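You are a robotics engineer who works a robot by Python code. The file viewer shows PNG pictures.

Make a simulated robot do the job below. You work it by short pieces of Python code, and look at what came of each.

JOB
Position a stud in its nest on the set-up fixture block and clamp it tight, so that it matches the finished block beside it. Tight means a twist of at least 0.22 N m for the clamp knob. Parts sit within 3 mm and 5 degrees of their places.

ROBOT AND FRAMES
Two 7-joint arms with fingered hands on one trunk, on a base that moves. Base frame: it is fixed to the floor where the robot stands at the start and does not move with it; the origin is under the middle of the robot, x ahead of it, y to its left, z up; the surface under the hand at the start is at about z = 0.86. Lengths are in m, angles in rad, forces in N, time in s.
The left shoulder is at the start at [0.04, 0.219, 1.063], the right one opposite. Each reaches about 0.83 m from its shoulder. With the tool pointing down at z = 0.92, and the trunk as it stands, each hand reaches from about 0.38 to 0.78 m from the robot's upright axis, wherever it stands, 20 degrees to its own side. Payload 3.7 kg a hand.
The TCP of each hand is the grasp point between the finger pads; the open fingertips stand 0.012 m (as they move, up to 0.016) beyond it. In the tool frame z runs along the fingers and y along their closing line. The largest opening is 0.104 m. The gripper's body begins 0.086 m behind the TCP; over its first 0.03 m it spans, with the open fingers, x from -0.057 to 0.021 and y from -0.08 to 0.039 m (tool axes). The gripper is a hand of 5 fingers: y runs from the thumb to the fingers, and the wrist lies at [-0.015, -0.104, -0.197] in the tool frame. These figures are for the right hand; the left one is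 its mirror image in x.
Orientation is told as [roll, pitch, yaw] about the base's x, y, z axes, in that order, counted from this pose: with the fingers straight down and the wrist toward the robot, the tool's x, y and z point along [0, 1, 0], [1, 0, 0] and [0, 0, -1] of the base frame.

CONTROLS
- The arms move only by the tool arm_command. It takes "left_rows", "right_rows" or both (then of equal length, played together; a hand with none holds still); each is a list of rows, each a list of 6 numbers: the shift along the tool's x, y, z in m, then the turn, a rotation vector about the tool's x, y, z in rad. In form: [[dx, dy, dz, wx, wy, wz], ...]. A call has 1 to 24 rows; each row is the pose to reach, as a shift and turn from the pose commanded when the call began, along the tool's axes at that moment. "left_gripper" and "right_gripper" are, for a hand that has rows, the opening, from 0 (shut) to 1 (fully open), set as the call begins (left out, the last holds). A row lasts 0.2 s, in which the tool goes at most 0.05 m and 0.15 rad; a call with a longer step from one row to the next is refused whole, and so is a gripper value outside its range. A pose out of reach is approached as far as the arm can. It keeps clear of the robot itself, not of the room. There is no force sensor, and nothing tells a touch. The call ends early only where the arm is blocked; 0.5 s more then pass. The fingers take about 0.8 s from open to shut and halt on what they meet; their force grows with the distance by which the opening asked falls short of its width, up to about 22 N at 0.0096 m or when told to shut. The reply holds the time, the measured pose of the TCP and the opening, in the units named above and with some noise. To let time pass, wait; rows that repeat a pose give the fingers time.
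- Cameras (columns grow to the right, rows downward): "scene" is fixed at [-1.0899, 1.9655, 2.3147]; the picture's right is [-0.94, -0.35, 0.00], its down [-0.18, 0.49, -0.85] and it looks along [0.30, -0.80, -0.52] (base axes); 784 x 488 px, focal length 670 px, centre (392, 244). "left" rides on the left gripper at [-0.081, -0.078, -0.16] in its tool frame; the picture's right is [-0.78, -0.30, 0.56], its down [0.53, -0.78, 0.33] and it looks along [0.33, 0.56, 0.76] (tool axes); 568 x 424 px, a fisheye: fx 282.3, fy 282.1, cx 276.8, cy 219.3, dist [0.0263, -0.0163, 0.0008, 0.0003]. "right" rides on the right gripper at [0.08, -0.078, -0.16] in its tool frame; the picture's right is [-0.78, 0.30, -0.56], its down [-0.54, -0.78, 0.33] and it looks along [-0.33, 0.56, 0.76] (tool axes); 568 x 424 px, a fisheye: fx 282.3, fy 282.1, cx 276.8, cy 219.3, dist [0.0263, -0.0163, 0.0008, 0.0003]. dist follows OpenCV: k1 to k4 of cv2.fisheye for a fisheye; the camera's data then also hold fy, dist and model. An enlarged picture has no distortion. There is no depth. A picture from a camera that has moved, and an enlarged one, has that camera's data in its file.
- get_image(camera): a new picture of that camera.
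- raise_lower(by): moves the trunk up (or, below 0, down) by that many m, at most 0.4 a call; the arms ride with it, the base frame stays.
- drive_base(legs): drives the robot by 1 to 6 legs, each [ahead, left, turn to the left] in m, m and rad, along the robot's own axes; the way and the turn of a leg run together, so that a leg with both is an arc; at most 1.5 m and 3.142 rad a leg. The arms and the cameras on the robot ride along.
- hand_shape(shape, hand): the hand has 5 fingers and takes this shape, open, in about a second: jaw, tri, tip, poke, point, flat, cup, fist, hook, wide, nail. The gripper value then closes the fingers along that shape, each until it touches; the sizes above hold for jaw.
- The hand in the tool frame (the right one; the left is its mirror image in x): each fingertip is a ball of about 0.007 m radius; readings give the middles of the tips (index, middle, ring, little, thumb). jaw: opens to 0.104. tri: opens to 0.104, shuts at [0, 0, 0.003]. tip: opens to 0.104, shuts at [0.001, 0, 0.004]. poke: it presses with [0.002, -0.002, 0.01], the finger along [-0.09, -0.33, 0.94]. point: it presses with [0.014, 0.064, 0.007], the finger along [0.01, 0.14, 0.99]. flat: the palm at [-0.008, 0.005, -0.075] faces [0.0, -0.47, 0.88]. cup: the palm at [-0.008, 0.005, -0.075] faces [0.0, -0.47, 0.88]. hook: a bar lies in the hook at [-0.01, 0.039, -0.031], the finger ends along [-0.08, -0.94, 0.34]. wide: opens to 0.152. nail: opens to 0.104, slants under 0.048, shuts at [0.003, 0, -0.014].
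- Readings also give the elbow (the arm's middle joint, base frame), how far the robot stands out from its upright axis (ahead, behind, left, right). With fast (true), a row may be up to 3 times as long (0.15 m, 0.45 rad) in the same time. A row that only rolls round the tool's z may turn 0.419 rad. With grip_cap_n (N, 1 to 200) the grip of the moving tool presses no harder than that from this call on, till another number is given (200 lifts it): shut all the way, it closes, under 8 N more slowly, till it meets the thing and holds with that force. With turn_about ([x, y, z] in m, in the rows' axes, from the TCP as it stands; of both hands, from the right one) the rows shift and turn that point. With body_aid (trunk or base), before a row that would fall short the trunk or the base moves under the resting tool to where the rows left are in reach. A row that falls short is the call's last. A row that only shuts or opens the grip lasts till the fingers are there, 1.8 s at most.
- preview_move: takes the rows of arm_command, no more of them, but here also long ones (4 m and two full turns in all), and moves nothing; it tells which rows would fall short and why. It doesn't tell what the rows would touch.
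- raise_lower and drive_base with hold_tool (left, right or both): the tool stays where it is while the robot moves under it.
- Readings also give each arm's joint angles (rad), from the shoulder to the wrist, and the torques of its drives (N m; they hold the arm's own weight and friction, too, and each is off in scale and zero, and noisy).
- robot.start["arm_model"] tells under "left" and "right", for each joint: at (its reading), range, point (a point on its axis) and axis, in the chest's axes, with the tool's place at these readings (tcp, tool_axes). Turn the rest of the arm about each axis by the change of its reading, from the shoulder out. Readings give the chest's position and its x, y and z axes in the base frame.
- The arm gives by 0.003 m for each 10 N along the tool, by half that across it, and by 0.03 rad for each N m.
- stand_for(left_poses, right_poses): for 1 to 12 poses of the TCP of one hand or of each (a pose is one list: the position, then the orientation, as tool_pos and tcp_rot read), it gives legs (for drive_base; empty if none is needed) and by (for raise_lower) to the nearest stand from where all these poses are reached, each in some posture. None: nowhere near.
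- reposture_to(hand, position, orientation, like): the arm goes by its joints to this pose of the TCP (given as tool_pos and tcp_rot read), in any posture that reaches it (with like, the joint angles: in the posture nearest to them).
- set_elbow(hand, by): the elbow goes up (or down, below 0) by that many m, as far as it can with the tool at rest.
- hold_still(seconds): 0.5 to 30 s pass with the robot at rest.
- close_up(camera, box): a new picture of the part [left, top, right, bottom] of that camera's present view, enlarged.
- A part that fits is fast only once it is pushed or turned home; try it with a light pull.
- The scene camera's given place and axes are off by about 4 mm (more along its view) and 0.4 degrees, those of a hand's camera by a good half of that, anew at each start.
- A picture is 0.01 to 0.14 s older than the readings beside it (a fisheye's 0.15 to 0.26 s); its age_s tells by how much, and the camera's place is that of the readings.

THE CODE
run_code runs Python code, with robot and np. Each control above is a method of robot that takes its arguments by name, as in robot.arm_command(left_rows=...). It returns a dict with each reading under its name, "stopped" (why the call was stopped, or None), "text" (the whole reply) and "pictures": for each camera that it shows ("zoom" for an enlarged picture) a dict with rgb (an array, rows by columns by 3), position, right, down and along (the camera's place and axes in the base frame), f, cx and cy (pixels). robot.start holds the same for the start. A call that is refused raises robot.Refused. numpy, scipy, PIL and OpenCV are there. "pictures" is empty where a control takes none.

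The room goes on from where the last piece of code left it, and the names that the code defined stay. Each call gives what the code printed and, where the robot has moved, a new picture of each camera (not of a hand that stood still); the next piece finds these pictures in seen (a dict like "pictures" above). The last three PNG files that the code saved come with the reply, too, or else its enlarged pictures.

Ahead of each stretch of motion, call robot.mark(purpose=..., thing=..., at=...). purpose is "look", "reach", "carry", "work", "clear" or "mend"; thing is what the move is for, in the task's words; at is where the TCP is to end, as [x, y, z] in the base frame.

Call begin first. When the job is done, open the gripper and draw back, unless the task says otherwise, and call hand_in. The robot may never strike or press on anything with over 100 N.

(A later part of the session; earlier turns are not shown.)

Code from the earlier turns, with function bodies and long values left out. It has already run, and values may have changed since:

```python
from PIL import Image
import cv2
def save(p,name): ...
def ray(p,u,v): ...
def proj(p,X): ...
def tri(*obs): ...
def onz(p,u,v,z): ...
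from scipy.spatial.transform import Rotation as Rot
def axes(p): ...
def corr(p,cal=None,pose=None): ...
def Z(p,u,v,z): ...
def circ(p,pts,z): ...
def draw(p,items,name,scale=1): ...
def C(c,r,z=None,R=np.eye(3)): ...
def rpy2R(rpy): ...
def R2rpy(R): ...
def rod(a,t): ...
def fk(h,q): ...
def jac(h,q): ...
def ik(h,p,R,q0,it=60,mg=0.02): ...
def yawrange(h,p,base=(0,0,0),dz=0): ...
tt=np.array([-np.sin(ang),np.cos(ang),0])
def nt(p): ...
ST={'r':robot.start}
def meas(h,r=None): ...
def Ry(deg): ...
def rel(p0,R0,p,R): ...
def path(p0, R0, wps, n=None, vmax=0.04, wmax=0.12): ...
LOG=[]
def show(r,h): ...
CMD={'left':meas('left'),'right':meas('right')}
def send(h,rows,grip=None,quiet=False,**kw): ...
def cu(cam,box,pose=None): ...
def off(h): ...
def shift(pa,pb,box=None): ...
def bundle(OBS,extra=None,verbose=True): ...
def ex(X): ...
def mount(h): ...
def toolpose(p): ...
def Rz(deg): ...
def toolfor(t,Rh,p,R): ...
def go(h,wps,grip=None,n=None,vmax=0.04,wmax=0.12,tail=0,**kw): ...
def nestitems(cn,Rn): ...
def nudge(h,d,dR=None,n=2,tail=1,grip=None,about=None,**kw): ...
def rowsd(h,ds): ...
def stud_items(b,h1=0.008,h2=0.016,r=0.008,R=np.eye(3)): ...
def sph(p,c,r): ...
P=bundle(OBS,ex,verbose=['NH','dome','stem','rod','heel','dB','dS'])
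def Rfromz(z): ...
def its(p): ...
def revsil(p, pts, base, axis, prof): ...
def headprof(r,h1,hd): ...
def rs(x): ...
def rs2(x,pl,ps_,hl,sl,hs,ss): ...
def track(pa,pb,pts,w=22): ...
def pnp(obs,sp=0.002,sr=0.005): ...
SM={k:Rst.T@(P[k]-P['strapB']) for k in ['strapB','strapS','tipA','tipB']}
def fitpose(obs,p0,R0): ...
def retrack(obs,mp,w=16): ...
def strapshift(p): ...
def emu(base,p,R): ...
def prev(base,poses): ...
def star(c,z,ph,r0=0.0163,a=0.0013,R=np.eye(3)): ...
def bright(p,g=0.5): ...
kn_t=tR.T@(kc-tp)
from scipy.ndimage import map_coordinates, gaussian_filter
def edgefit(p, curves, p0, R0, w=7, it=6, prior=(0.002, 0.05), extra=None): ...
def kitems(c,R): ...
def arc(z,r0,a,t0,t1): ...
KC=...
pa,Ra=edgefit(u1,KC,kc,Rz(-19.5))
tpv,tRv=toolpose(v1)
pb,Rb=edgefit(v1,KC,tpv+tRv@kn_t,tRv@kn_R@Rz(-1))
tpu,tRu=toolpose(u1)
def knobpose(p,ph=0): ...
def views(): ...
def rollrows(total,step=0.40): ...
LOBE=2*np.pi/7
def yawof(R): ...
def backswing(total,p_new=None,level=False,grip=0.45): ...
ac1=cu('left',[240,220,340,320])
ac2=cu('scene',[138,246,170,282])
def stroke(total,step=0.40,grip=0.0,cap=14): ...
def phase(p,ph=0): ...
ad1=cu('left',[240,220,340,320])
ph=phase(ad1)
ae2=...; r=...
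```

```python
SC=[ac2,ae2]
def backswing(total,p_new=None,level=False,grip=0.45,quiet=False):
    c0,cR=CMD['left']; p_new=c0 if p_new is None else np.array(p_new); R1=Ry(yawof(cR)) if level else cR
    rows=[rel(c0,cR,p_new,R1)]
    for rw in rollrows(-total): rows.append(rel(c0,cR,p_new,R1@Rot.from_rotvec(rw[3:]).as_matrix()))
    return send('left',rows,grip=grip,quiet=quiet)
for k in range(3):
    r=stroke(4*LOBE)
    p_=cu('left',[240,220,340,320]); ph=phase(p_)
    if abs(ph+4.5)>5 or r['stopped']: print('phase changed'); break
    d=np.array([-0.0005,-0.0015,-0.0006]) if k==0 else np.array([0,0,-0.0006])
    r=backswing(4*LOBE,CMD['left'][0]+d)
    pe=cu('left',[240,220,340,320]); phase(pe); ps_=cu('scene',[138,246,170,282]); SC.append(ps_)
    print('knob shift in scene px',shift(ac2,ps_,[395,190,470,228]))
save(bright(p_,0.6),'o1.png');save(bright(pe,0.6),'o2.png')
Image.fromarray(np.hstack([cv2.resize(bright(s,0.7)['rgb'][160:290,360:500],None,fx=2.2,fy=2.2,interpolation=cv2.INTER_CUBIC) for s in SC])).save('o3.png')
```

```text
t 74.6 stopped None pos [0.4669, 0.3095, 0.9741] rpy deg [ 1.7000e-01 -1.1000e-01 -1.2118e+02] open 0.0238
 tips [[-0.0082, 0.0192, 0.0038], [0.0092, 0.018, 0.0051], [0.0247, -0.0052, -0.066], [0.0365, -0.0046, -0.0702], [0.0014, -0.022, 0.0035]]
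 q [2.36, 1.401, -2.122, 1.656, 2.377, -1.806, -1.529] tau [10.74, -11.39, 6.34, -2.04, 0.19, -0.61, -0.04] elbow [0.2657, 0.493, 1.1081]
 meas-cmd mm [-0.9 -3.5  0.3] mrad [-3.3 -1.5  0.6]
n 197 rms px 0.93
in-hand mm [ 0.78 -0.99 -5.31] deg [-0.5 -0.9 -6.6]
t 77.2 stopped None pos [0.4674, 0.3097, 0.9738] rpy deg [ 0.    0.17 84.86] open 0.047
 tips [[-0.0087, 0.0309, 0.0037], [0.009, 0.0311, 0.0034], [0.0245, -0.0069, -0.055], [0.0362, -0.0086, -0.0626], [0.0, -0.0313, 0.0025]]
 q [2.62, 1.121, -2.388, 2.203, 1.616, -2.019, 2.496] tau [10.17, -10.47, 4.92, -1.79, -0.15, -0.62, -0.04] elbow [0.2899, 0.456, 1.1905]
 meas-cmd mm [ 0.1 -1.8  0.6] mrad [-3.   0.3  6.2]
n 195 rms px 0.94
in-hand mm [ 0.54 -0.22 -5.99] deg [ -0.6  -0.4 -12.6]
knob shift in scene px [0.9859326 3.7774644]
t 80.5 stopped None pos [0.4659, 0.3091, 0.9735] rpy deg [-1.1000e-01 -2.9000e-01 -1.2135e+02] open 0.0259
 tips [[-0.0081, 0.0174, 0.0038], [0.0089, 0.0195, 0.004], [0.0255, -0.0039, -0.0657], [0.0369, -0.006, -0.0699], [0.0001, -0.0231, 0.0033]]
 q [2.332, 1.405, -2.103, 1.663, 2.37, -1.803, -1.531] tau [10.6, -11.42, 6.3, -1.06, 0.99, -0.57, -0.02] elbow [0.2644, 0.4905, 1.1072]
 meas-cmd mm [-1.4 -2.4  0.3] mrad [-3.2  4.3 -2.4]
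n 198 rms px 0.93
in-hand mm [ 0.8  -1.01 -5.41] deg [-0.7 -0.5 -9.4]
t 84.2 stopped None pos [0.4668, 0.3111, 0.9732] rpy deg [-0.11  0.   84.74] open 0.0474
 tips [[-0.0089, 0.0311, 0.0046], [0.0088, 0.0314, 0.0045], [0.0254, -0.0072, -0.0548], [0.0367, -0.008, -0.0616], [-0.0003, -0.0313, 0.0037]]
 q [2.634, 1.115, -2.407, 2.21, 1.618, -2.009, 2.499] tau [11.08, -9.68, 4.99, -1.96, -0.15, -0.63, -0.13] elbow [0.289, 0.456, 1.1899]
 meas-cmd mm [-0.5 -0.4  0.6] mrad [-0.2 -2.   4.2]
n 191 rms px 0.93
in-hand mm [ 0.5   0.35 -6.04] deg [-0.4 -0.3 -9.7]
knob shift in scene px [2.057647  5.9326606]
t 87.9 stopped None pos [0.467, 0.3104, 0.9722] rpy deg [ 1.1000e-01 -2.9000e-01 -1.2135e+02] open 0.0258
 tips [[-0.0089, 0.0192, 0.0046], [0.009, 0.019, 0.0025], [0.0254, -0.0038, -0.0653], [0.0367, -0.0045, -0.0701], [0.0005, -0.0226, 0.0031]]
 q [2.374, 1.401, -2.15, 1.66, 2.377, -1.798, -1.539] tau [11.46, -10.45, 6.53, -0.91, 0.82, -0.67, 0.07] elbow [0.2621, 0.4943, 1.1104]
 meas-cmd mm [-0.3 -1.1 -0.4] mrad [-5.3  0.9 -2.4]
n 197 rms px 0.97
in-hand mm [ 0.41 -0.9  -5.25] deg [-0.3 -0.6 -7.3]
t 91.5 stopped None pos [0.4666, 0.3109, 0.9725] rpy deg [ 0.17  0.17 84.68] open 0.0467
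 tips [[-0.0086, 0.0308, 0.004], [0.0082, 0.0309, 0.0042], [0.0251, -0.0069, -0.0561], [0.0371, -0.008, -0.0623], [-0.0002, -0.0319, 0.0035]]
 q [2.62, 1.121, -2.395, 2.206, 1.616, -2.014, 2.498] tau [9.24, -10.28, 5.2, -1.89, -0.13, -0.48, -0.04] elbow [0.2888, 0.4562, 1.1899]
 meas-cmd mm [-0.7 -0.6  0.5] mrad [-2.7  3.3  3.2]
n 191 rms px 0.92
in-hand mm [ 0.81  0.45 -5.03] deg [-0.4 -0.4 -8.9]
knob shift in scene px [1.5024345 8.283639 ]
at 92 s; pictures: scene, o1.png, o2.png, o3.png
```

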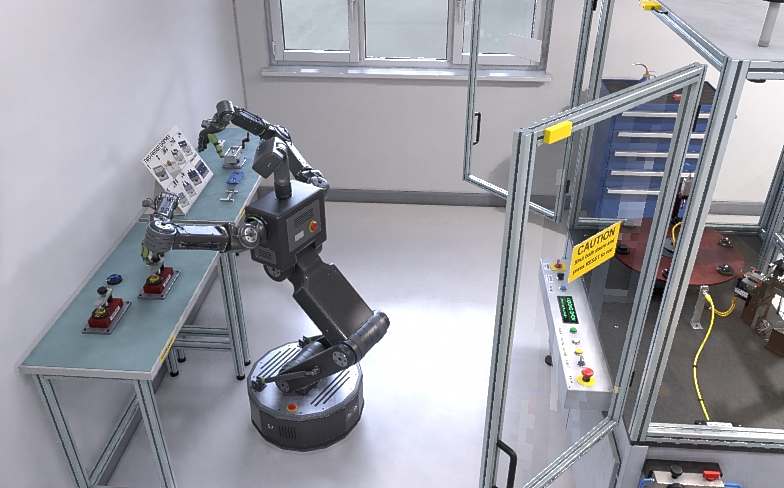

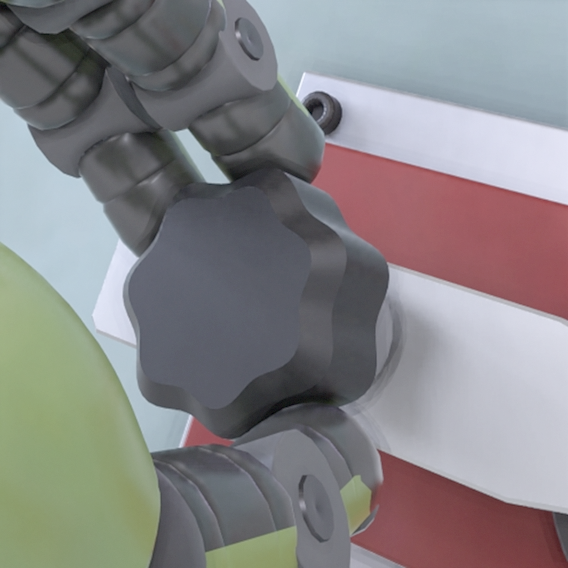

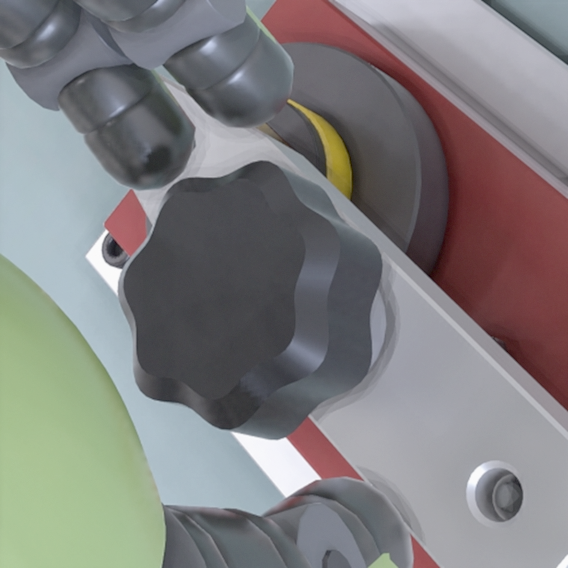

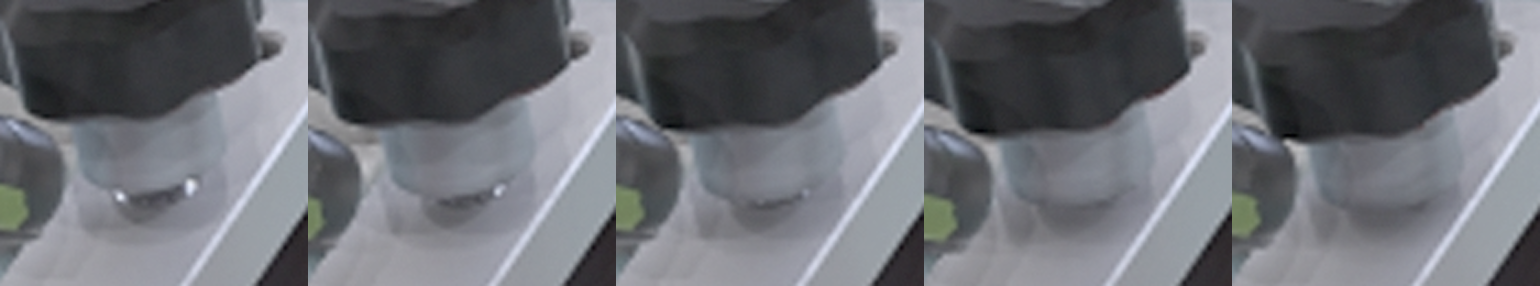

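```python
ms=cu('scene',[86,280,118,316]); ss=SC[-1]
def fitrim(p,xy,z0,ph0):
    best=[]
    G=gaussian_filter(cv2.cvtColor(p['rgb'],cv2.COLOR_RGB2GRAY).astype(float)**0.5,1.0); q=corr(p)
    t=np.radians(np.arange(85,215,3.))
    for z in np.arange(z0-0.004,z0+0.004,0.0001):
        for ph in ph0:
            rr=0.0156+0.0012*np.cos(7*(t-np.radians(ph))); uv=proj(q,np.c_[xy[0]+rr*np.cos(t),xy[1]+rr*np.sin(t),0*t+z])
            g=map_coordinates(G,[uv[:,1]+1.5,uv[:,0]],order=1)-map_coordinates(G,[uv[:,1]-1.5,uv[:,0]],order=1)
            best.append((np.clip(g,-1,2).mean(),z,ph))
    return max(best)
mxy=(P['mHole']+0.0319*tt)[:2]; print(mxy,P['mKnob'])
a=fitrim(ms,mxy,0.962,np.arange(0,51.4,2)); b=fitrim(ss,P['rod'][:2],0.963,np.arange(0,51.4,2)); print(a,b)
def strap_items(c):
    R=Rz(106.2); return [[c+R@SM[k] for k in ['tipA','tipB']],C(c+R@SM['strapS'],0.004),[c+R@SM[k] for k in ['h1','h2']],C(c,0.0085)]
i1=draw(bright(ms,0.7),[star([*mxy,a[1]],0,a[2],0.0156,0.0012)]+strap_items(np.r_[mxy,0.9465]),None,scale=2)[100:900,450:1250]
i2=draw(bright(ss,0.7),[star([*P['rod'][:2],b[1]],0,b[2],0.0156,0.0012)]+strap_items(np.r_[P['rod'][:2],0.9465]),None,scale=2)[100:900,450:1250]
Image.fromarray(np.hstack([i1,i2])).save('o1.png')
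```

```text
[0.51343608 0.54333547] [0.51410578 0.54279715 0.97548468]
(np.float64(1.6748841064635938), np.float64(0.9620999999999995), np.float64(40.0)) (np.float64(1.687761613921172), np.float64(0.9633999999999995), np.float64(38.0))
at 92 s; pictures: o1.png
```

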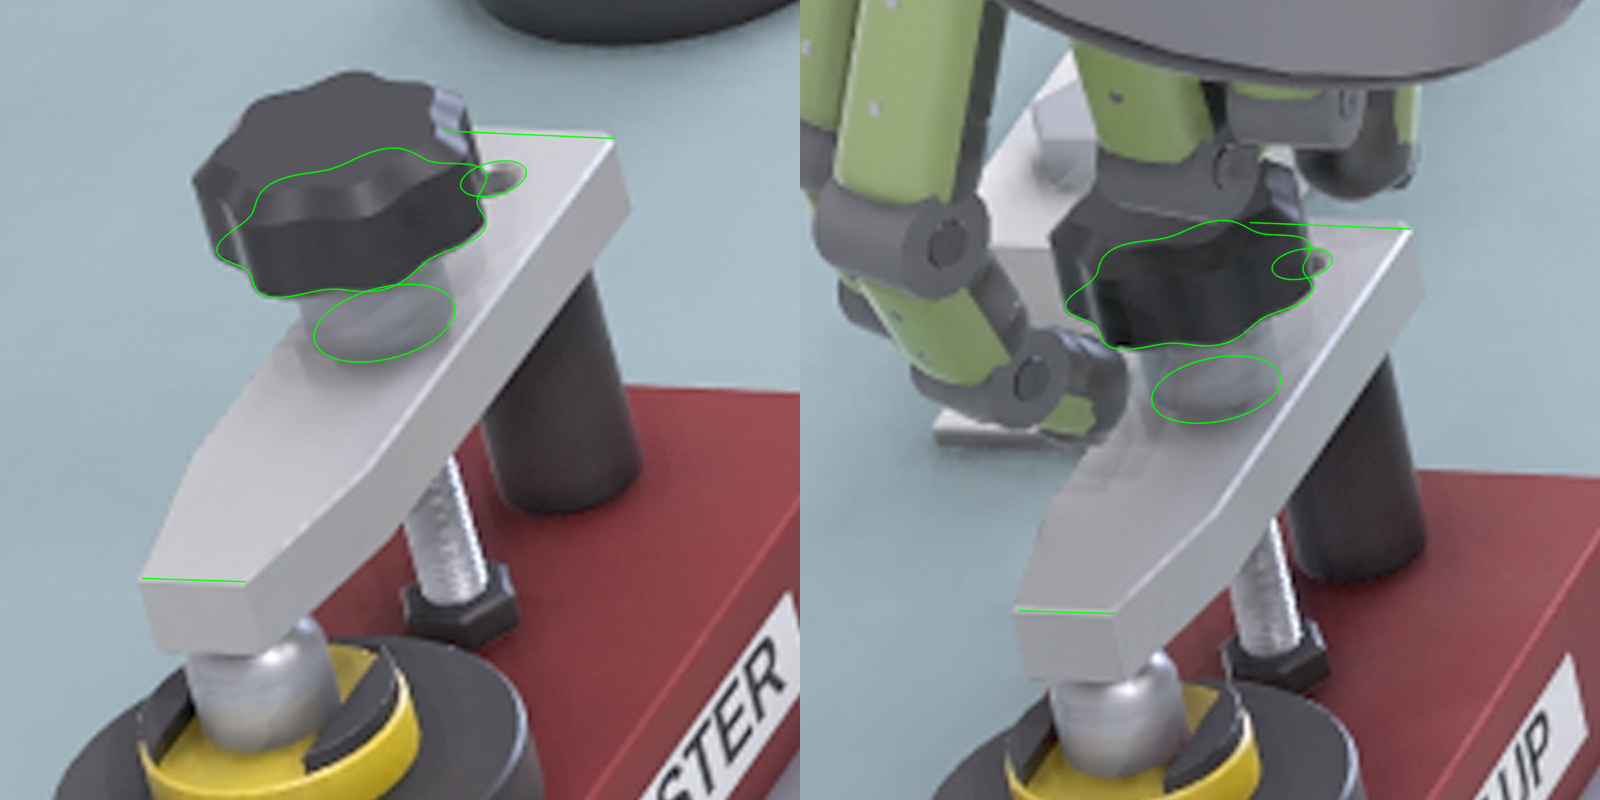

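```python
r=stroke(4*LOBE)
p_=cu('left',[240,220,340,320]); ph=phase(p_,7)
if abs(ph+7)<6 and not r['stopped']:
    r=backswing(4*LOBE+0.06,CMD['left'][0]+np.array([-0.0004,0.0003,-0.0009]))
    pe=cu('left',[240,220,340,320]); phase(pe,4); ps_=cu('scene',[138,246,170,282]); SC.append(ps_)
    print('knob shift in scene px',shift(ac2,ps_,[395,190,470,228]),fitrim(ps_,P['rod'][:2],0.963,np.arange(0,51.4,2)))
save(bright(p_,0.6),'o1.png');save(bright(pe,0.6),'o2.png');save(bright(ps_,0.7),'o3.png')
```

```text
t 94.9 stopped None pos [0.4667, 0.3109, 0.9719] rpy deg [-2.300e-01 -6.000e-02 -1.213e+02] open 0.0257
 tips [[-0.0089, 0.0191, 0.0043], [0.0089, 0.0189, 0.004], [0.0258, -0.0045, -0.0652], [0.0369, -0.0045, -0.0699], [0.0008, -0.0224, 0.0024]]
 q [2.323, 1.407, -2.098, 1.662, 2.367, -1.801, -1.531] tau [10.42, -9.8, 5.69, -0.38, 0.85, -0.13, -0.05] elbow [0.2666, 0.4951, 1.1101]
 meas-cmd mm [-0.6 -0.6 -0.1] mrad [ 1.2  3.9 -1.4]
n 188 rms px 0.92
in-hand mm [ 0.92 -0.49 -4.88] deg [-0.4 -0.1 -7.9]
t 97.9 stopped None pos [0.4662, 0.3104, 0.9707] rpy deg [ 0.11 -0.11 88.12] open 0.0468
 tips [[-0.0089, 0.0303, 0.0038], [0.0091, 0.0308, 0.0043], [0.0252, -0.0072, -0.0562], [0.0357, -0.0076, -0.0611], [0.0002, -0.0304, 0.0031]]
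 q [2.63, 1.093, -2.419, 2.183, 1.655, -2.014, 2.55] tau [10.95, -9.67, 5.19, -2.14, -0.09, -0.61, -0.11] elbow [0.2947, 0.4546, 1.1947]
 meas-cmd mm [-0.7 -1.4 -0.4] mrad [2.1 1.9 3.2]
n 194 rms px 0.93
in-hand mm [ 0.19 -0.19 -5.23] deg [-0.5 -0.7 -4.7]
knob shift in scene px [ 2.2945402 10.268017 ] (np.float64(1.7160534852803622), np.float64(0.9625999999999996), np.float64(38.0))
at 98 s; pictures: scene, left, o1.png, o2.png, o3.png
```

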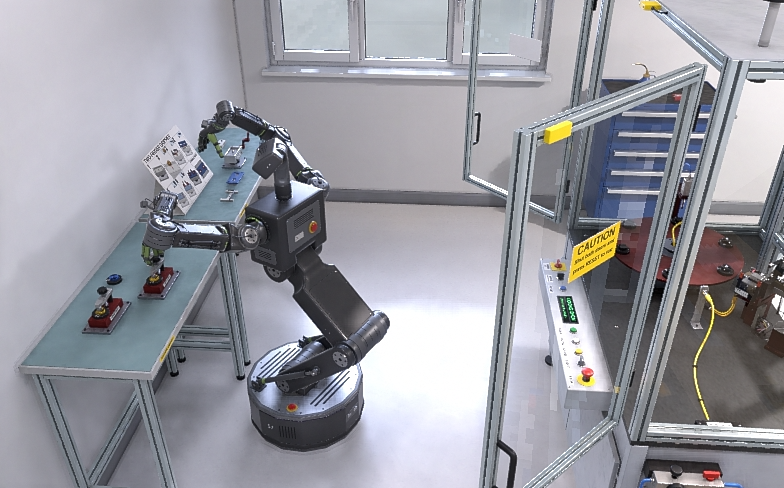

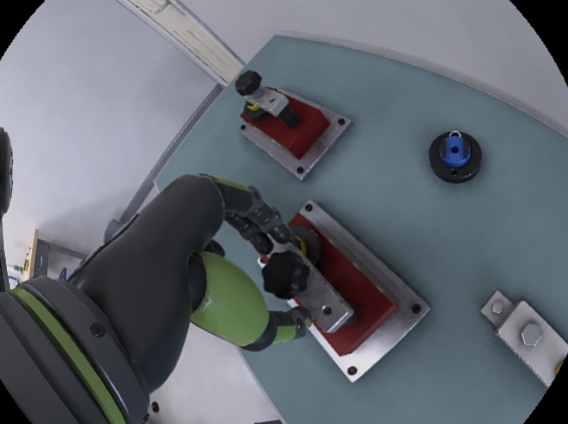

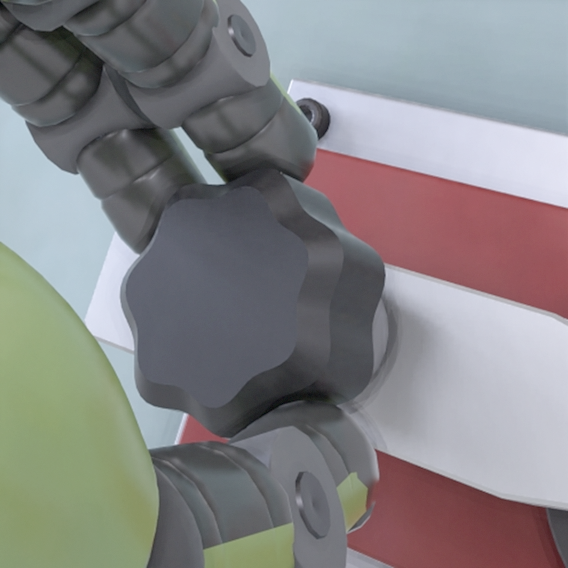

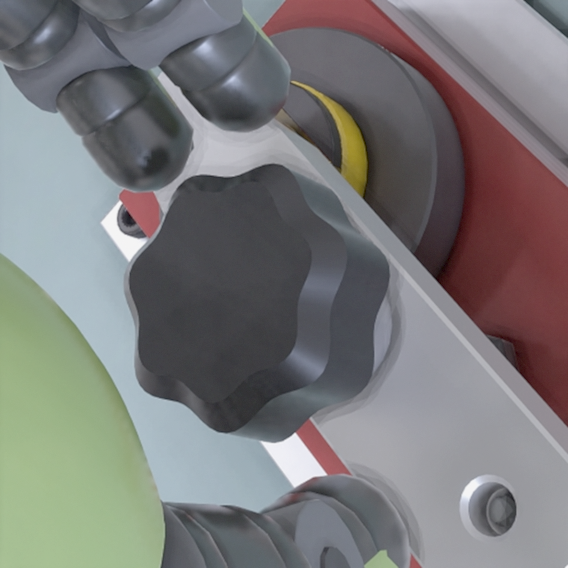

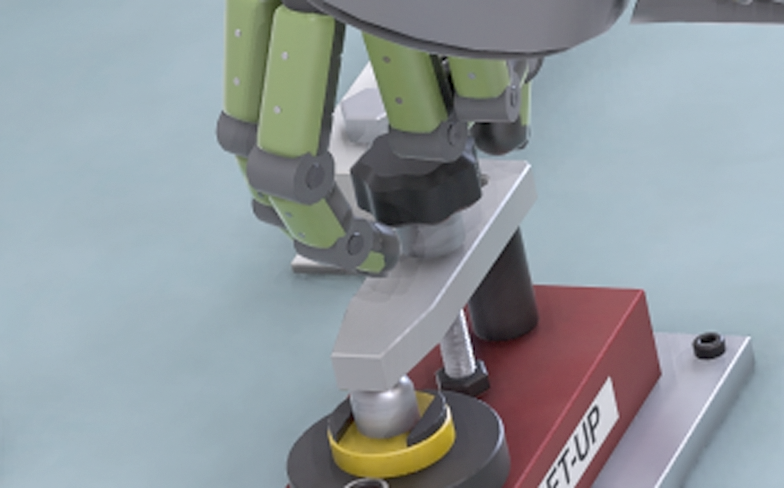

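```python
TL=[]
def check(ph0):
    p_=cu('left',[240,220,340,320]); ph=phase(p_,ph0); r=ST['r']; y=np.degrees(r['left_tcp_rot'][2])
    TL.append((y,ph,r['left_joint torques'],p_)); print('>>> tool yaw',round(y,1),'lag',round(-ph,1),'knob angle',round(y-ph,1),'tau',r['left_joint torques'][4:]); return ph,p_
r=stroke(np.radians(95),step=0.33,cap=200)
ph,p_=check(5); ph_free=ph
if abs(ph+5)<5:
    for k in range(4):
        r=send('left',[[0,0,0,0,0,0.26],[0,0,0,0,0,0.52],[0,0,0,0,0,0.52]])
        ph,p_=check(-ph)
        if abs(ph-ph_free)>3.5 or r['left_joint torques'][6]>0.12 or r['left_joint torques'][6]<-0.25: break
save(bright(TL[0][3],0.6),'o1.png');save(bright(p_,0.6),'o2.png')
```

```text
t 100.4 stopped None pos [0.4671, 0.3115, 0.9724] rpy deg [ 0.06 -0.23 -7.22] open 0.0242
 tips [[-0.009, 0.0194, 0.0038], [0.0095, 0.0188, 0.0032], [0.0252, -0.0054, -0.0641], [0.0357, -0.0061, -0.07], [0.0, -0.0199, 0.0034]]
 q [2.52, 1.801, -1.941, 2.34, 1.429, -1.587, 0.609] tau [4.29, -11.84, 4.89, -0.69, 0.29, 1.0, -0.06] elbow [0.1855, 0.5159, 1.0165]
 meas-cmd mm [ 0.2 -0.3  1.3] mrad [ 0.5 -4.1 -2.7]
n 200 rms px 1.0
in-hand mm [ 0.16  0.94 -4.85] deg [-0.1 -0.2 -5.3]
>>> tool yaw -7.2 lag 5.3 knob angle -1.9 tau [0.29, 1.0, -0.06]
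t 101.3 stopped None pos [0.4675, 0.3116, 0.9722] rpy deg [ -0.29  -0.23 -37.18] open 0.0242
 tips [[-0.009, 0.0194, 0.0038], [0.0095, 0.0188, 0.0032], [0.025, -0.0052, -0.0649], [0.0366, -0.005, -0.0701], [0.0011, -0.0208, 0.0032]]
 q [2.541, 1.826, -1.972, 2.161, 1.723, -1.496, -0.019] tau [4.11, -13.43, 4.61, -0.41, 0.87, 0.92, -0.02] elbow [0.1834, 0.5111, 1.0088]
 meas-cmd mm [ 0.6 -0.2  1.1] mrad [-6.4 -0.2 -5.7]
n 206 rms px 1.03
in-hand mm [ 0.44  0.91 -4.88] deg [-0.3 -0.2 -4.7]
>>> tool yaw -37.2 lag 4.7 knob angle -32.5 tau [0.87, 0.92, -0.02]
t 102.0 stopped None pos [0.4679, 0.3109, 0.9717] rpy deg [  0.17  -0.4  -66.69] open 0.024
 tips [[-0.009, 0.0194, 0.0038], [0.0095, 0.0188, 0.0032], [0.025, -0.0052, -0.0649], [0.0366, -0.005, -0.0701], [0.0011, -0.0208, 0.0032]]
 q [2.496, 1.73, -2.019, 1.96, 2.025, -1.522, -0.6] tau [5.42, -13.84, 5.21, -0.02, 1.24, 0.49, 0.03] elbow [0.1966, 0.5129, 1.0348]
 meas-cmd mm [ 1.  -0.9  0.6] mrad [-5.2 -5.5 -0.7]
n 201 rms px 0.99
in-hand mm [ 0.7   0.57 -5.06] deg [-0.5 -0.7 -3.8]
>>> tool yaw -66.7 lag 3.8 knob angle -62.9 tau [1.24, 0.49, 0.03]
t 103.0 stopped None pos [0.4681, 0.3099, 0.9712] rpy deg [  0.57  -0.4  -96.37] open 0.0241
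 tips [[-0.0092, 0.0188, 0.0042], [0.0092, 0.0178, 0.0028], [0.0253, -0.0041, -0.0661], [0.0366, -0.005, -0.0701], [0.001, -0.021, 0.0032]]
 q [2.41, 1.56, -2.07, 1.775, 2.262, -1.648, -1.133] tau [7.2, -13.0, 5.36, -0.22, 1.28, 0.04, 0.06] elbow [0.229, 0.5072, 1.0722]
 meas-cmd mm [ 1.2 -1.9  0.1] mrad [-8.1 -9.2  1.3]
n 205 rms px 0.97
in-hand mm [ 0.48 -0.19 -4.93] deg [-0.2 -1.  -4.5]
>>> tool yaw -96.4 lag 4.5 knob angle -91.9 tau [1.28, 0.04, 0.06]
t 103.9 stopped None pos [0.4678, 0.3097, 0.9713] rpy deg [   0.23   -0.23 -126.28] open 0.024
 tips [[-0.0092, 0.0188, 0.0042], [0.0092, 0.0178, 0.0028], [0.0253, -0.0041, -0.0661], [0.0366, -0.005, -0.0701], [0.001, -0.021, 0.0032]]
 q [2.313, 1.382, -2.103, 1.649, 2.375, -1.829, -1.611] tau [9.97, -10.52, 5.57, -0.6, 1.13, -1.16, 0.09] elbow [0.27, 0.4879, 1.1133]
 meas-cmd mm [ 0.9 -2.1  0.2] mrad [-5.6 -0.9 -0.7]
n 194 rms px 0.93
in-hand mm [ 0.29 -0.39 -5.  ] deg [-0.2 -0.8 -4.8]
>>> tool yaw -126.3 lag 4.8 knob angle -121.5 tau [1.13, -1.16, 0.09]
at 104 s; pictures: scene, left, o1.png, o2.png
```

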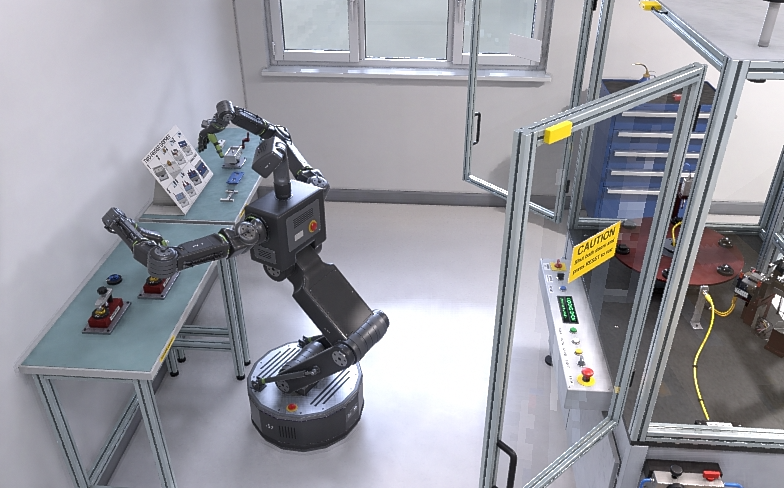

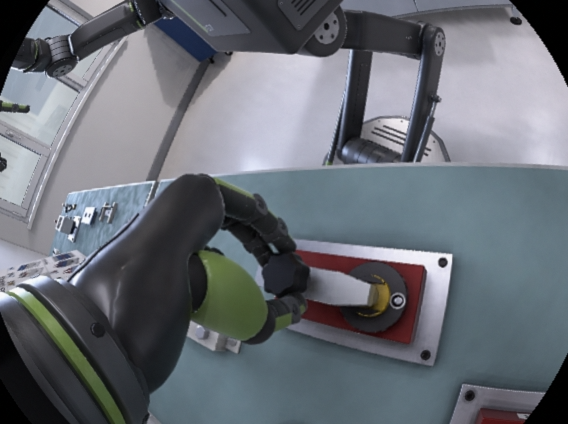

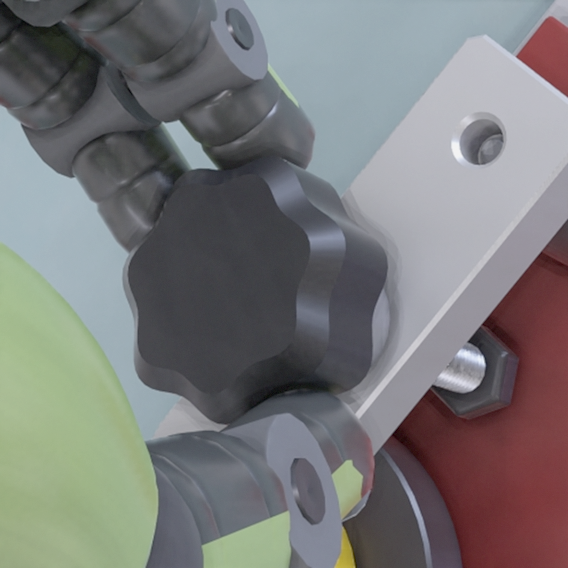

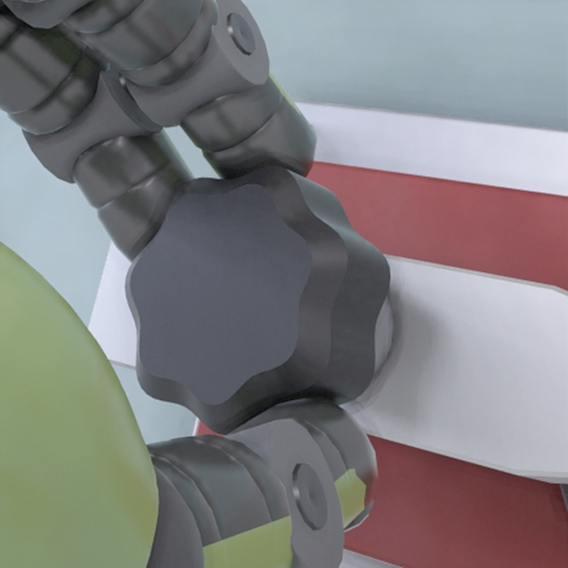

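```python
r=backswing(4*LOBE+0.03,CMD['left'][0]+np.array([0,0,-0.0003]))
pe=cu('left',[240,220,340,320]); phase(pe,4); ps_=cu('scene',[138,246,170,282]); SC.append(ps_)
b=fitrim(ps_,P['rod'][:2],0.963,np.arange(0,51.4,2)); print('knob shift in scene px',shift(ac2,ps_,[395,190,470,228]),b)
i2=draw(bright(ps_,0.7),[star([*P['rod'][:2],b[1]],0,b[2],0.0156,0.0012)]+strap_items(np.r_[P['rod'][:2],0.9465]),None,scale=2)[100:900,450:1250]
Image.fromarray(np.hstack([i1,i2])).save('o1.png'); save(bright(pe,0.6),'o2.png')
```

```text
t 107.5 stopped None pos [0.4683, 0.3103, 0.9706] rpy deg [ 0.    0.11 81.25] open 0.0475
 tips [[-0.0082, 0.03, 0.004], [0.0092, 0.0308, 0.0041], [0.0244, -0.0069, -0.0552], [0.036, -0.0081, -0.0623], [-0.0005, -0.0317, 0.0028]]
 q [2.615, 1.147, -2.374, 2.232, 1.58, -2.016, 2.447] tau [10.31, -9.52, 5.02, -1.78, -0.14, -0.58, -0.12] elbow [0.2882, 0.464, 1.1821]
 meas-cmd mm [ 1.4 -1.5 -0.2] mrad [-2.   0.3  0.9]
n 199 rms px 1.0
in-hand mm [ 0.22  0.13 -4.58] deg [-0.5 -0.7 -3. ]
knob shift in scene px [ 2.0711489 13.922788 ] (np.float64(1.5537162491504959), np.float64(0.9618999999999996), np.float64(30.0))
at 107 s; pictures: scene, left, o1.png, o2.png
```

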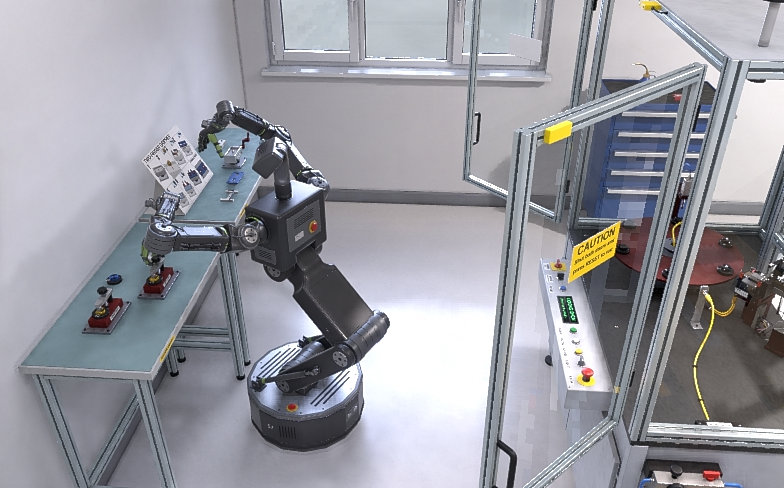

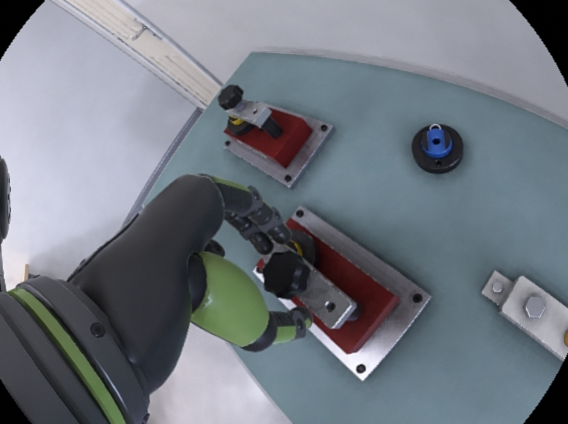

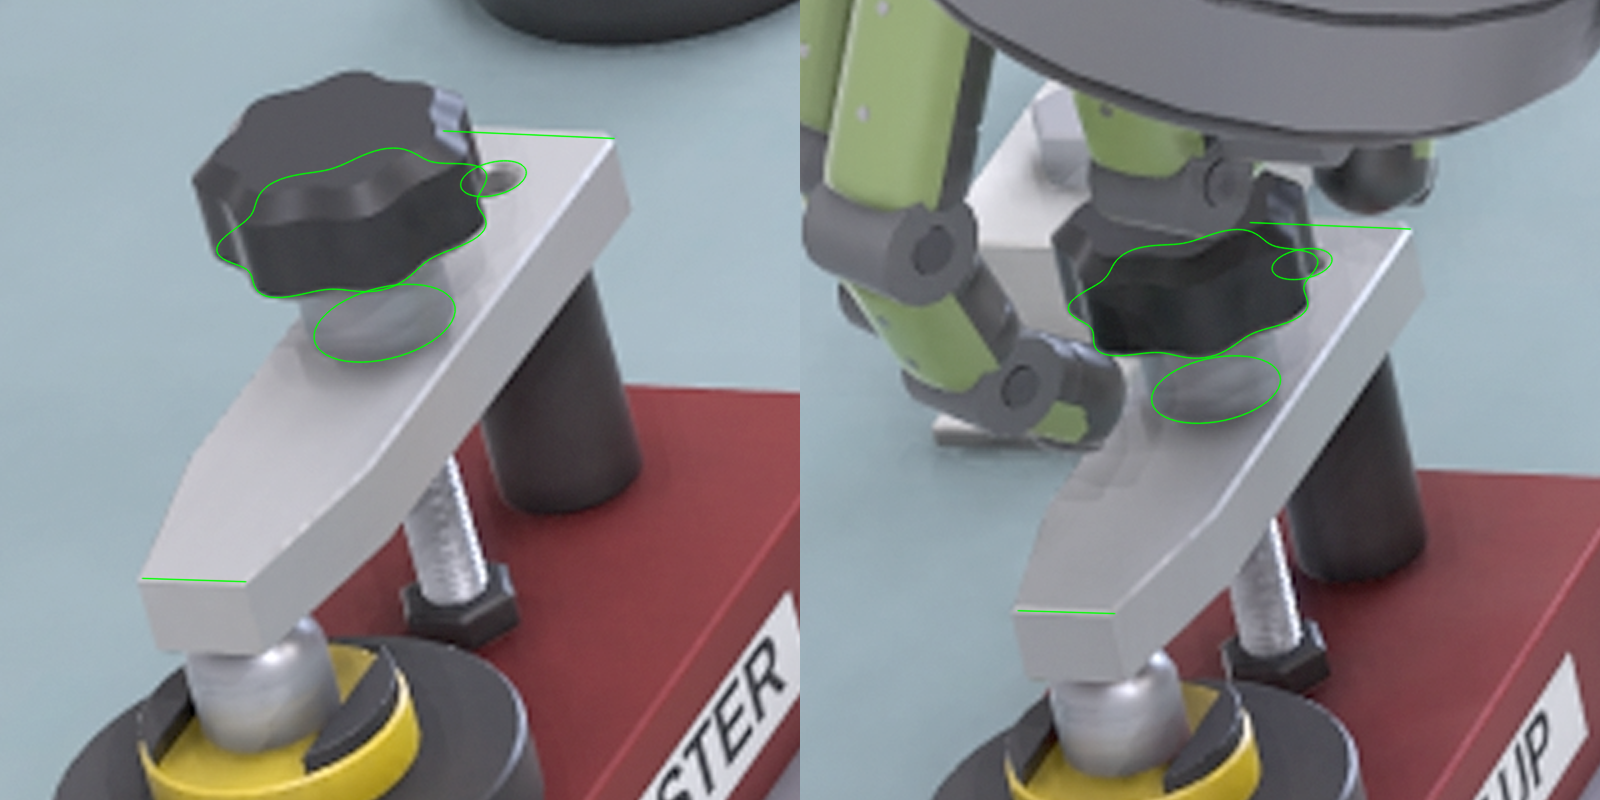

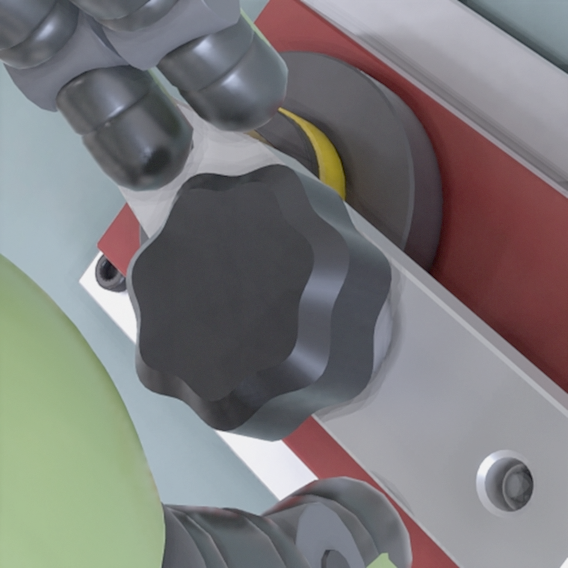

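```python
TL=[]
r=send('left',[[0.]*6,[0,0,0,0,0,0.2],[0,0,0,0,0,0.45],[0,0,0,0,0,0.6],[0,0,0,0,0,0.6]],grip=0.0,grip_cap_n=200)
ph,p_=check(4)
if abs(ph+4)<4:
    for k in range(5):
        r=send('left',[[0,0,0,0,0,0.26],[0,0,0,0,0,0.52],[0,0,0,0,0,0.52]])
        ph,p_=check(-ph)
        if abs(ph+4)>4 or r['left_joint torques'][6]>0.2 or r['left_joint torques'][6]<-0.25: break
save(bright(TL[0][3],0.6),'o1.png');save(bright(p_,0.6),'o2.png')
```

```text
t 109.6 stopped None pos [0.4648, 0.3107, 0.9705] rpy deg [ 0.11  0.17 46.81] open 0.0261
 tips [[-0.009, 0.0204, 0.0041], [0.0091, 0.0193, 0.0032], [0.0239, -0.0074, -0.0644], [0.0361, -0.0072, -0.0689], [0.0003, -0.0196, 0.0033]]
 q [2.608, 1.426, -2.203, 2.391, 1.316, -1.95, 1.789] tau [9.24, -12.77, 5.37, -2.14, -0.66, 0.12, 0.0] elbow [0.2532, 0.4971, 1.1134]
 meas-cmd mm [-2.1 -1.1 -0.3] mrad [-0.8  3.5 -0.1]
n 196 rms px 0.99
in-hand mm [-0.21  0.73 -5.43] deg [-1.2 -1.1 -6. ]
>>> tool yaw 46.8 lag 6.0 knob angle 52.8 tau [-0.66, 0.12, 0.0]
t 110.6 stopped None pos [0.467, 0.3112, 0.9702] rpy deg [ 0.29 -0.17 16.79] open 0.0256
 tips [[-0.009, 0.0204, 0.0041], [0.0104, 0.0189, 0.0031], [0.0253, -0.004, -0.0662], [0.0371, -0.0056, -0.0697], [-0.0009, -0.0203, 0.0033]]
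 q [2.634, 1.682, -2.1, 2.417, 1.278, -1.77, 1.129] tau [7.32, -13.09, 5.86, -1.51, -0.47, 1.17, -0.08] elbow [0.2116, 0.5117, 1.0462]
 meas-cmd mm [ 0.1 -0.6 -0.6] mrad [ 5.7 -1.4 -4.1]
n 198 rms px 0.96
in-hand mm [-0.2   1.24 -5.02] deg [-0.5 -0.5 -8.6]
>>> tool yaw 16.8 lag 8.6 knob angle 25.4 tau [-0.47, 1.17, -0.08]
at 111 s; pictures: scene, left, o1.png, o2.png
```

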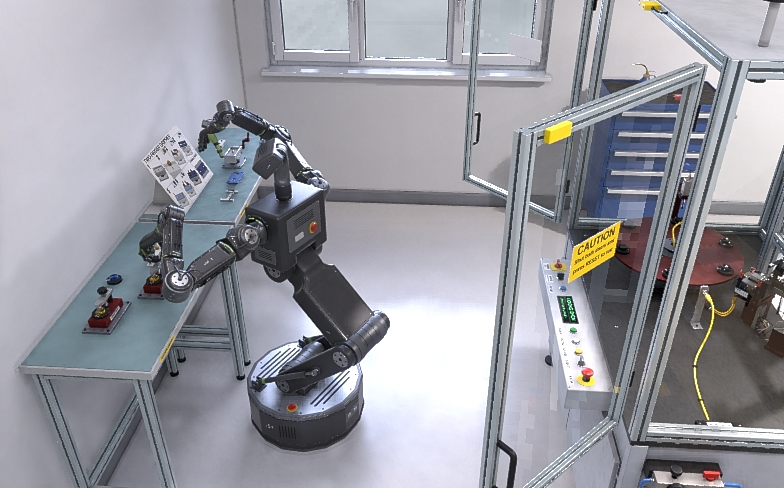

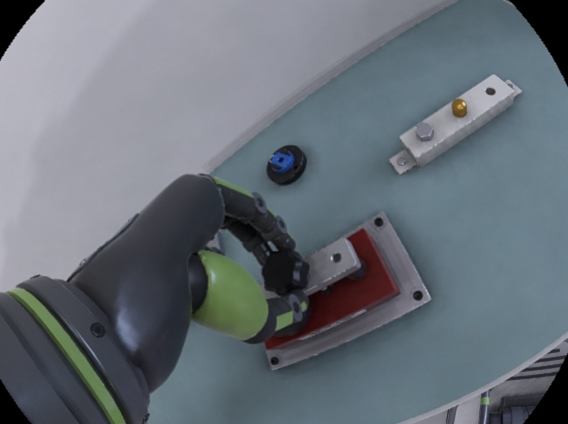

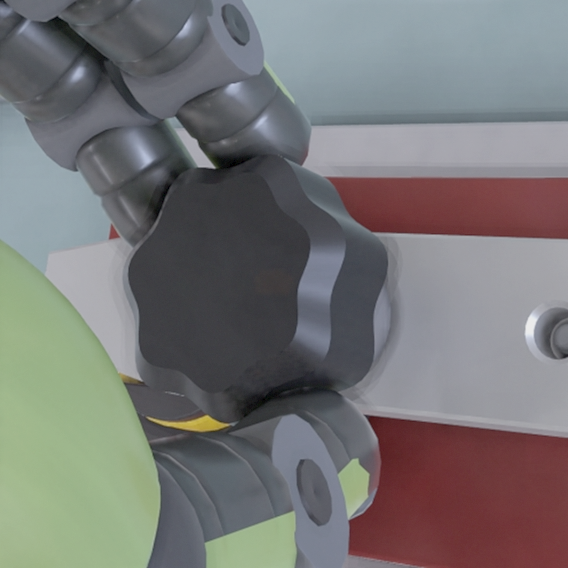

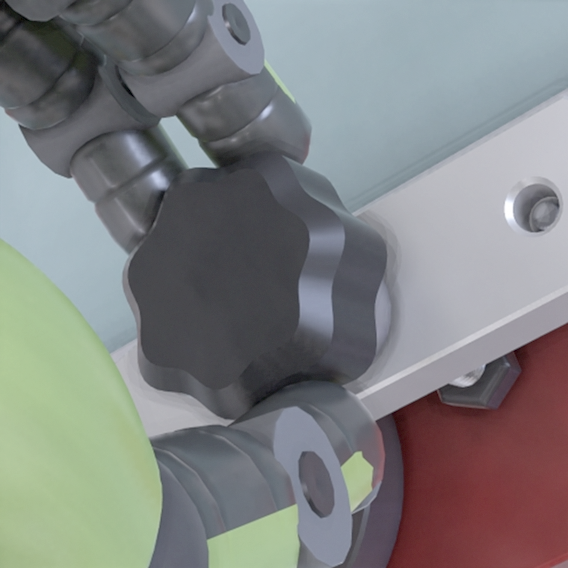

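```python
for k in range(4):
    r=send('left',[[0,0,0,0,0,0.17],[0,0,0,0,0,0.35],[0,0,0,0,0,0.35]])
    ph_prev=ph; ph,p_=check(-ph+2)
    if abs(ph-ph_prev)>4 or abs(r['left_joint torques'][6]+0.05)>0.2: break
Image.fromarray(np.hstack([bright(t[3],0.6)['rgb'][100:520,50:450] for t in TL[-3:]])).save('o1.png')
```

```text
t 111.3 stopped None pos [0.4673, 0.3117, 0.9704] rpy deg [-0.29  0.11 -2.64] open 0.0245
 tips [[-0.0077, 0.0217, 0.0034], [0.0104, 0.0189, 0.0031], [0.0253, -0.004, -0.0662], [0.0371, -0.0056, -0.0697], [-0.0009, -0.0203, 0.0033]]
 q [2.566, 1.798, -1.995, 2.36, 1.386, -1.62, 0.703] tau [6.64, -13.63, 5.82, -1.01, -0.07, 1.52, -0.15] elbow [0.19, 0.5103, 1.0186]
 meas-cmd mm [ 0.4 -0.1 -0.4] mrad [-4.9  2.2  6.9]
n 197 rms px 0.91
in-hand mm [ 0.04  1.35 -4.71] deg [-0.2 -0.3 -9.9]
>>> tool yaw -2.6 lag 9.9 knob angle 7.3 tau [-0.07, 1.52, -0.15]
t 112.0 stopped None pos [0.4656, 0.3118, 0.9704] rpy deg [ -0.11  -0.06 -22.57] open 0.0245
 tips [[-0.0077, 0.0217, 0.0034], [0.0104, 0.0189, 0.0031], [0.0253, -0.004, -0.0662], [0.0371, -0.0056, -0.0697], [-0.0009, -0.0203, 0.0033]]
 q [2.594, 1.841, -2.005, 2.258, 1.56, -1.539, 0.279] tau [4.72, -14.74, 4.63, 0.08, 0.65, 1.47, -0.14] elbow [0.1814, 0.5098, 1.0035]
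 meas-cmd mm [-1.3  0.  -0.4] mrad [-2.2 -0.1  8.9]
n 202 rms px 0.93
in-hand mm [ 0.13  1.54 -4.46] deg [ -0.2  -0.  -11.7]
>>> tool yaw -22.6 lag 11.7 knob angle -10.9 tau [0.65, 1.47, -0.14]
t 112.9 stopped None pos [0.4671, 0.3113, 0.9703] rpy deg [  0.11  -0.11 -42.57] open 0.0245
 tips [[-0.0077, 0.0217, 0.0034], [0.0095, 0.0196, 0.0027], [0.0253, -0.004, -0.0662], [0.0371, -0.0056, -0.0697], [-0.0016, -0.0203, 0.0034]]
 q [2.571, 1.822, -2.014, 2.128, 1.766, -1.499, -0.133] tau [5.63, -13.86, 6.16, 0.21, 1.08, 1.02, -0.22] elbow [0.1835, 0.5102, 1.0104]
 meas-cmd mm [ 0.2 -0.5 -0.5] mrad [ 0.1 -2.8  9.9]
n 201 rms px 0.95
in-hand mm [-0.24  0.91 -4.63] deg [ -0.2  -0.2 -12.3]
>>> tool yaw -42.6 lag 12.3 knob angle -30.3 tau [1.08, 1.02, -0.22]
t 113.8 stopped None pos [0.4693, 0.3123, 0.971] rpy deg [ 6.00e-02 -2.30e-01 -6.24e+01] open 0.0246
 tips [[-0.0077, 0.0217, 0.0034], [0.0095, 0.0196, 0.0027], [0.0253, -0.004, -0.0662], [0.0371, -0.0056, -0.0697], [-0.0016, -0.0203, 0.0034]]
 q [2.541, 1.756, -2.051, 1.99, 1.972, -1.515, -0.522] tau [6.05, -14.13, 5.61, 0.96, 1.49, 0.42, -0.17] elbow [0.1945, 0.5111, 1.0272]
 meas-cmd mm [2.4 0.5 0.2] mrad [-3.1 -2.7 13.9]
n 188 rms px 0.98
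in-hand mm [-0.68  1.04 -4.72] deg [ -0.5  -0.3 -15.1]
>>> tool yaw -62.4 lag 15.1 knob angle -47.3 tau [1.49, 0.42, -0.17]
at 114 s; pictures: scene, left, o1.png
```

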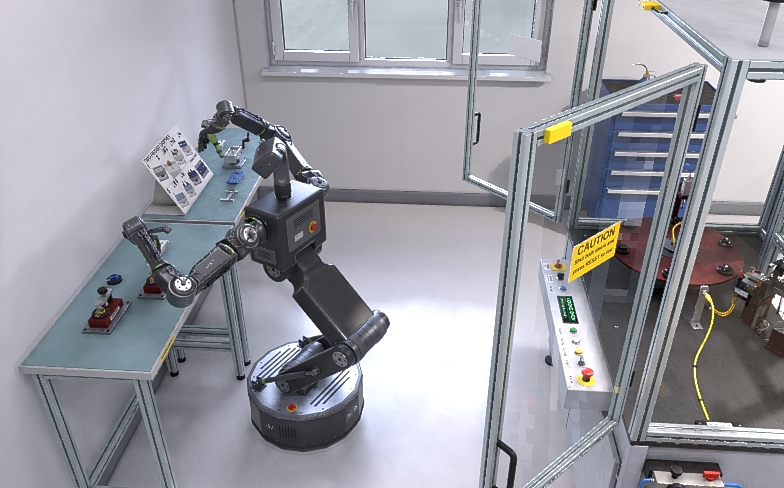

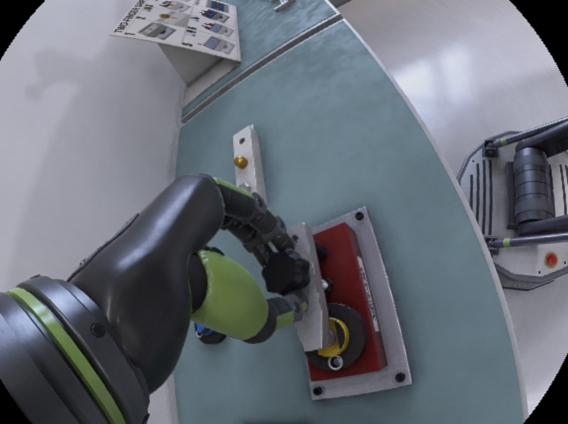

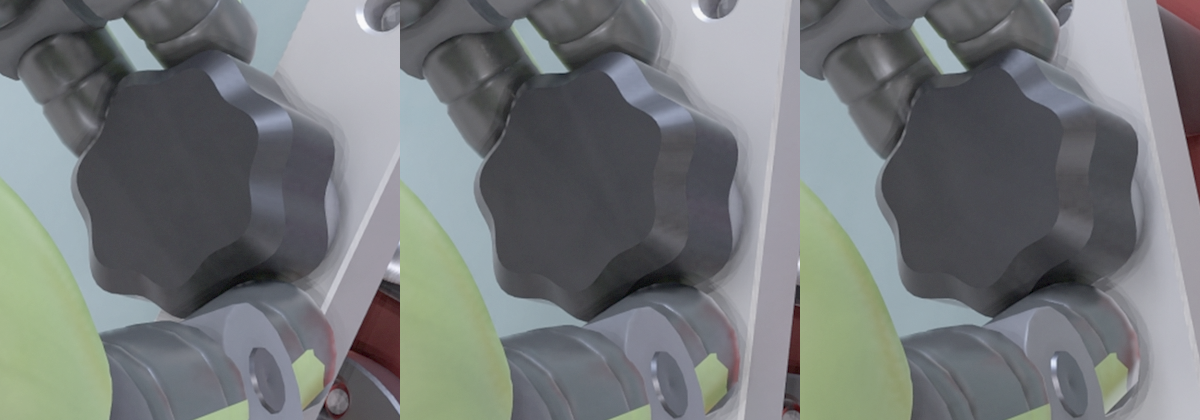

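```python
free=[r_ for r_ in LOG if 100<r_['time']<104.5]
fy=np.array([np.degrees(r_['left_tcp_rot'][2]) for r_ in free])[::-1]; ft=np.array([r_['left_joint torques'] for r_ in free])[::-1]
def twist(r_):
    y=np.degrees(r_['left_tcp_rot'][2]); dt=np.array(r_['left_joint torques'])-np.array([np.interp(y,fy,ft[:,i]) for i in range(7)])
    J=jac('left',np.array(r_['left_joint angles']))[0]
    sg=np.array([1.2,1.2,0.6,0.4,0.12,0.12,0.04]); pr=np.array([5,5,5,0.06,0.06,2.0])
    A=np.r_[J.T/sg[:,None],np.diag(1/pr)]; w=np.linalg.lstsq(A,np.r_[dt/sg,np.zeros(6)],rcond=None)[0]
    print('yaw',round(y),'force',w[:3].round(1),'clockwise twist',round(-w[5],3),'+-',round(np.sqrt(np.linalg.inv(A.T@A)[5,5]),3)); return -w[5]
for r_ in LOG[-4:]: twist(r_)
r=send('left',[[0,0,0,0,0,0.17],[0,0,0,0,0,0.35],[0,0,0,0,0,0.52],[0,0,0,0,0,0.52]])
ph,p_=check(-ph+3); twist(r)
Image.fromarray(np.hstack([bright(t[3],0.6)['rgb'][100:520,50:450] for t in TL[-3:]])).save('o1.png')
```

```text
yaw -3 force [1.3 0.5 3.5] clockwise twist 0.159 +- 0.06
yaw -23 force [ 2.1 -1.2  0.2] clockwise twist 0.186 +- 0.06
yaw -43 force [-0.7  0.5  3.5] clockwise twist 0.274 +- 0.06
yaw -62 force [-0.8 -0.6  0.8] clockwise twist 0.285 +- 0.06
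t 115.1 stopped None pos [0.4718, 0.3122, 0.9707] rpy deg [  0.52  -0.11 -91.9 ] open 0.0254
 tips [[-0.0089, 0.0218, 0.0046], [0.0087, 0.0183, 0.0036], [0.0253, -0.004, -0.0662], [0.0371, -0.0056, -0.0697], [-0.0016, -0.0203, 0.0034]]
 q [2.461, 1.588, -2.108, 1.796, 2.229, -1.618, -1.063] tau [8.16, -14.09, 6.23, 0.57, 1.98, -0.85, -0.15] elbow [0.2279, 0.5079, 1.07]
 meas-cmd mm [ 4.9  0.4 -0.1] mrad [-2.4 -8.9 18.9]
n 53 rms px 0.97
in-hand mm [-0.24 -0.78 -4.52] deg [  1.5  -1.1 -16.1]
>>> tool yaw -91.9 lag 16.1 knob angle -75.8 tau [1.98, -0.85, -0.15]
yaw -92 force [-4.   0.5  3.7] clockwise twist 0.454 +- 0.059
at 115 s; pictures: scene, left, o1.png
```

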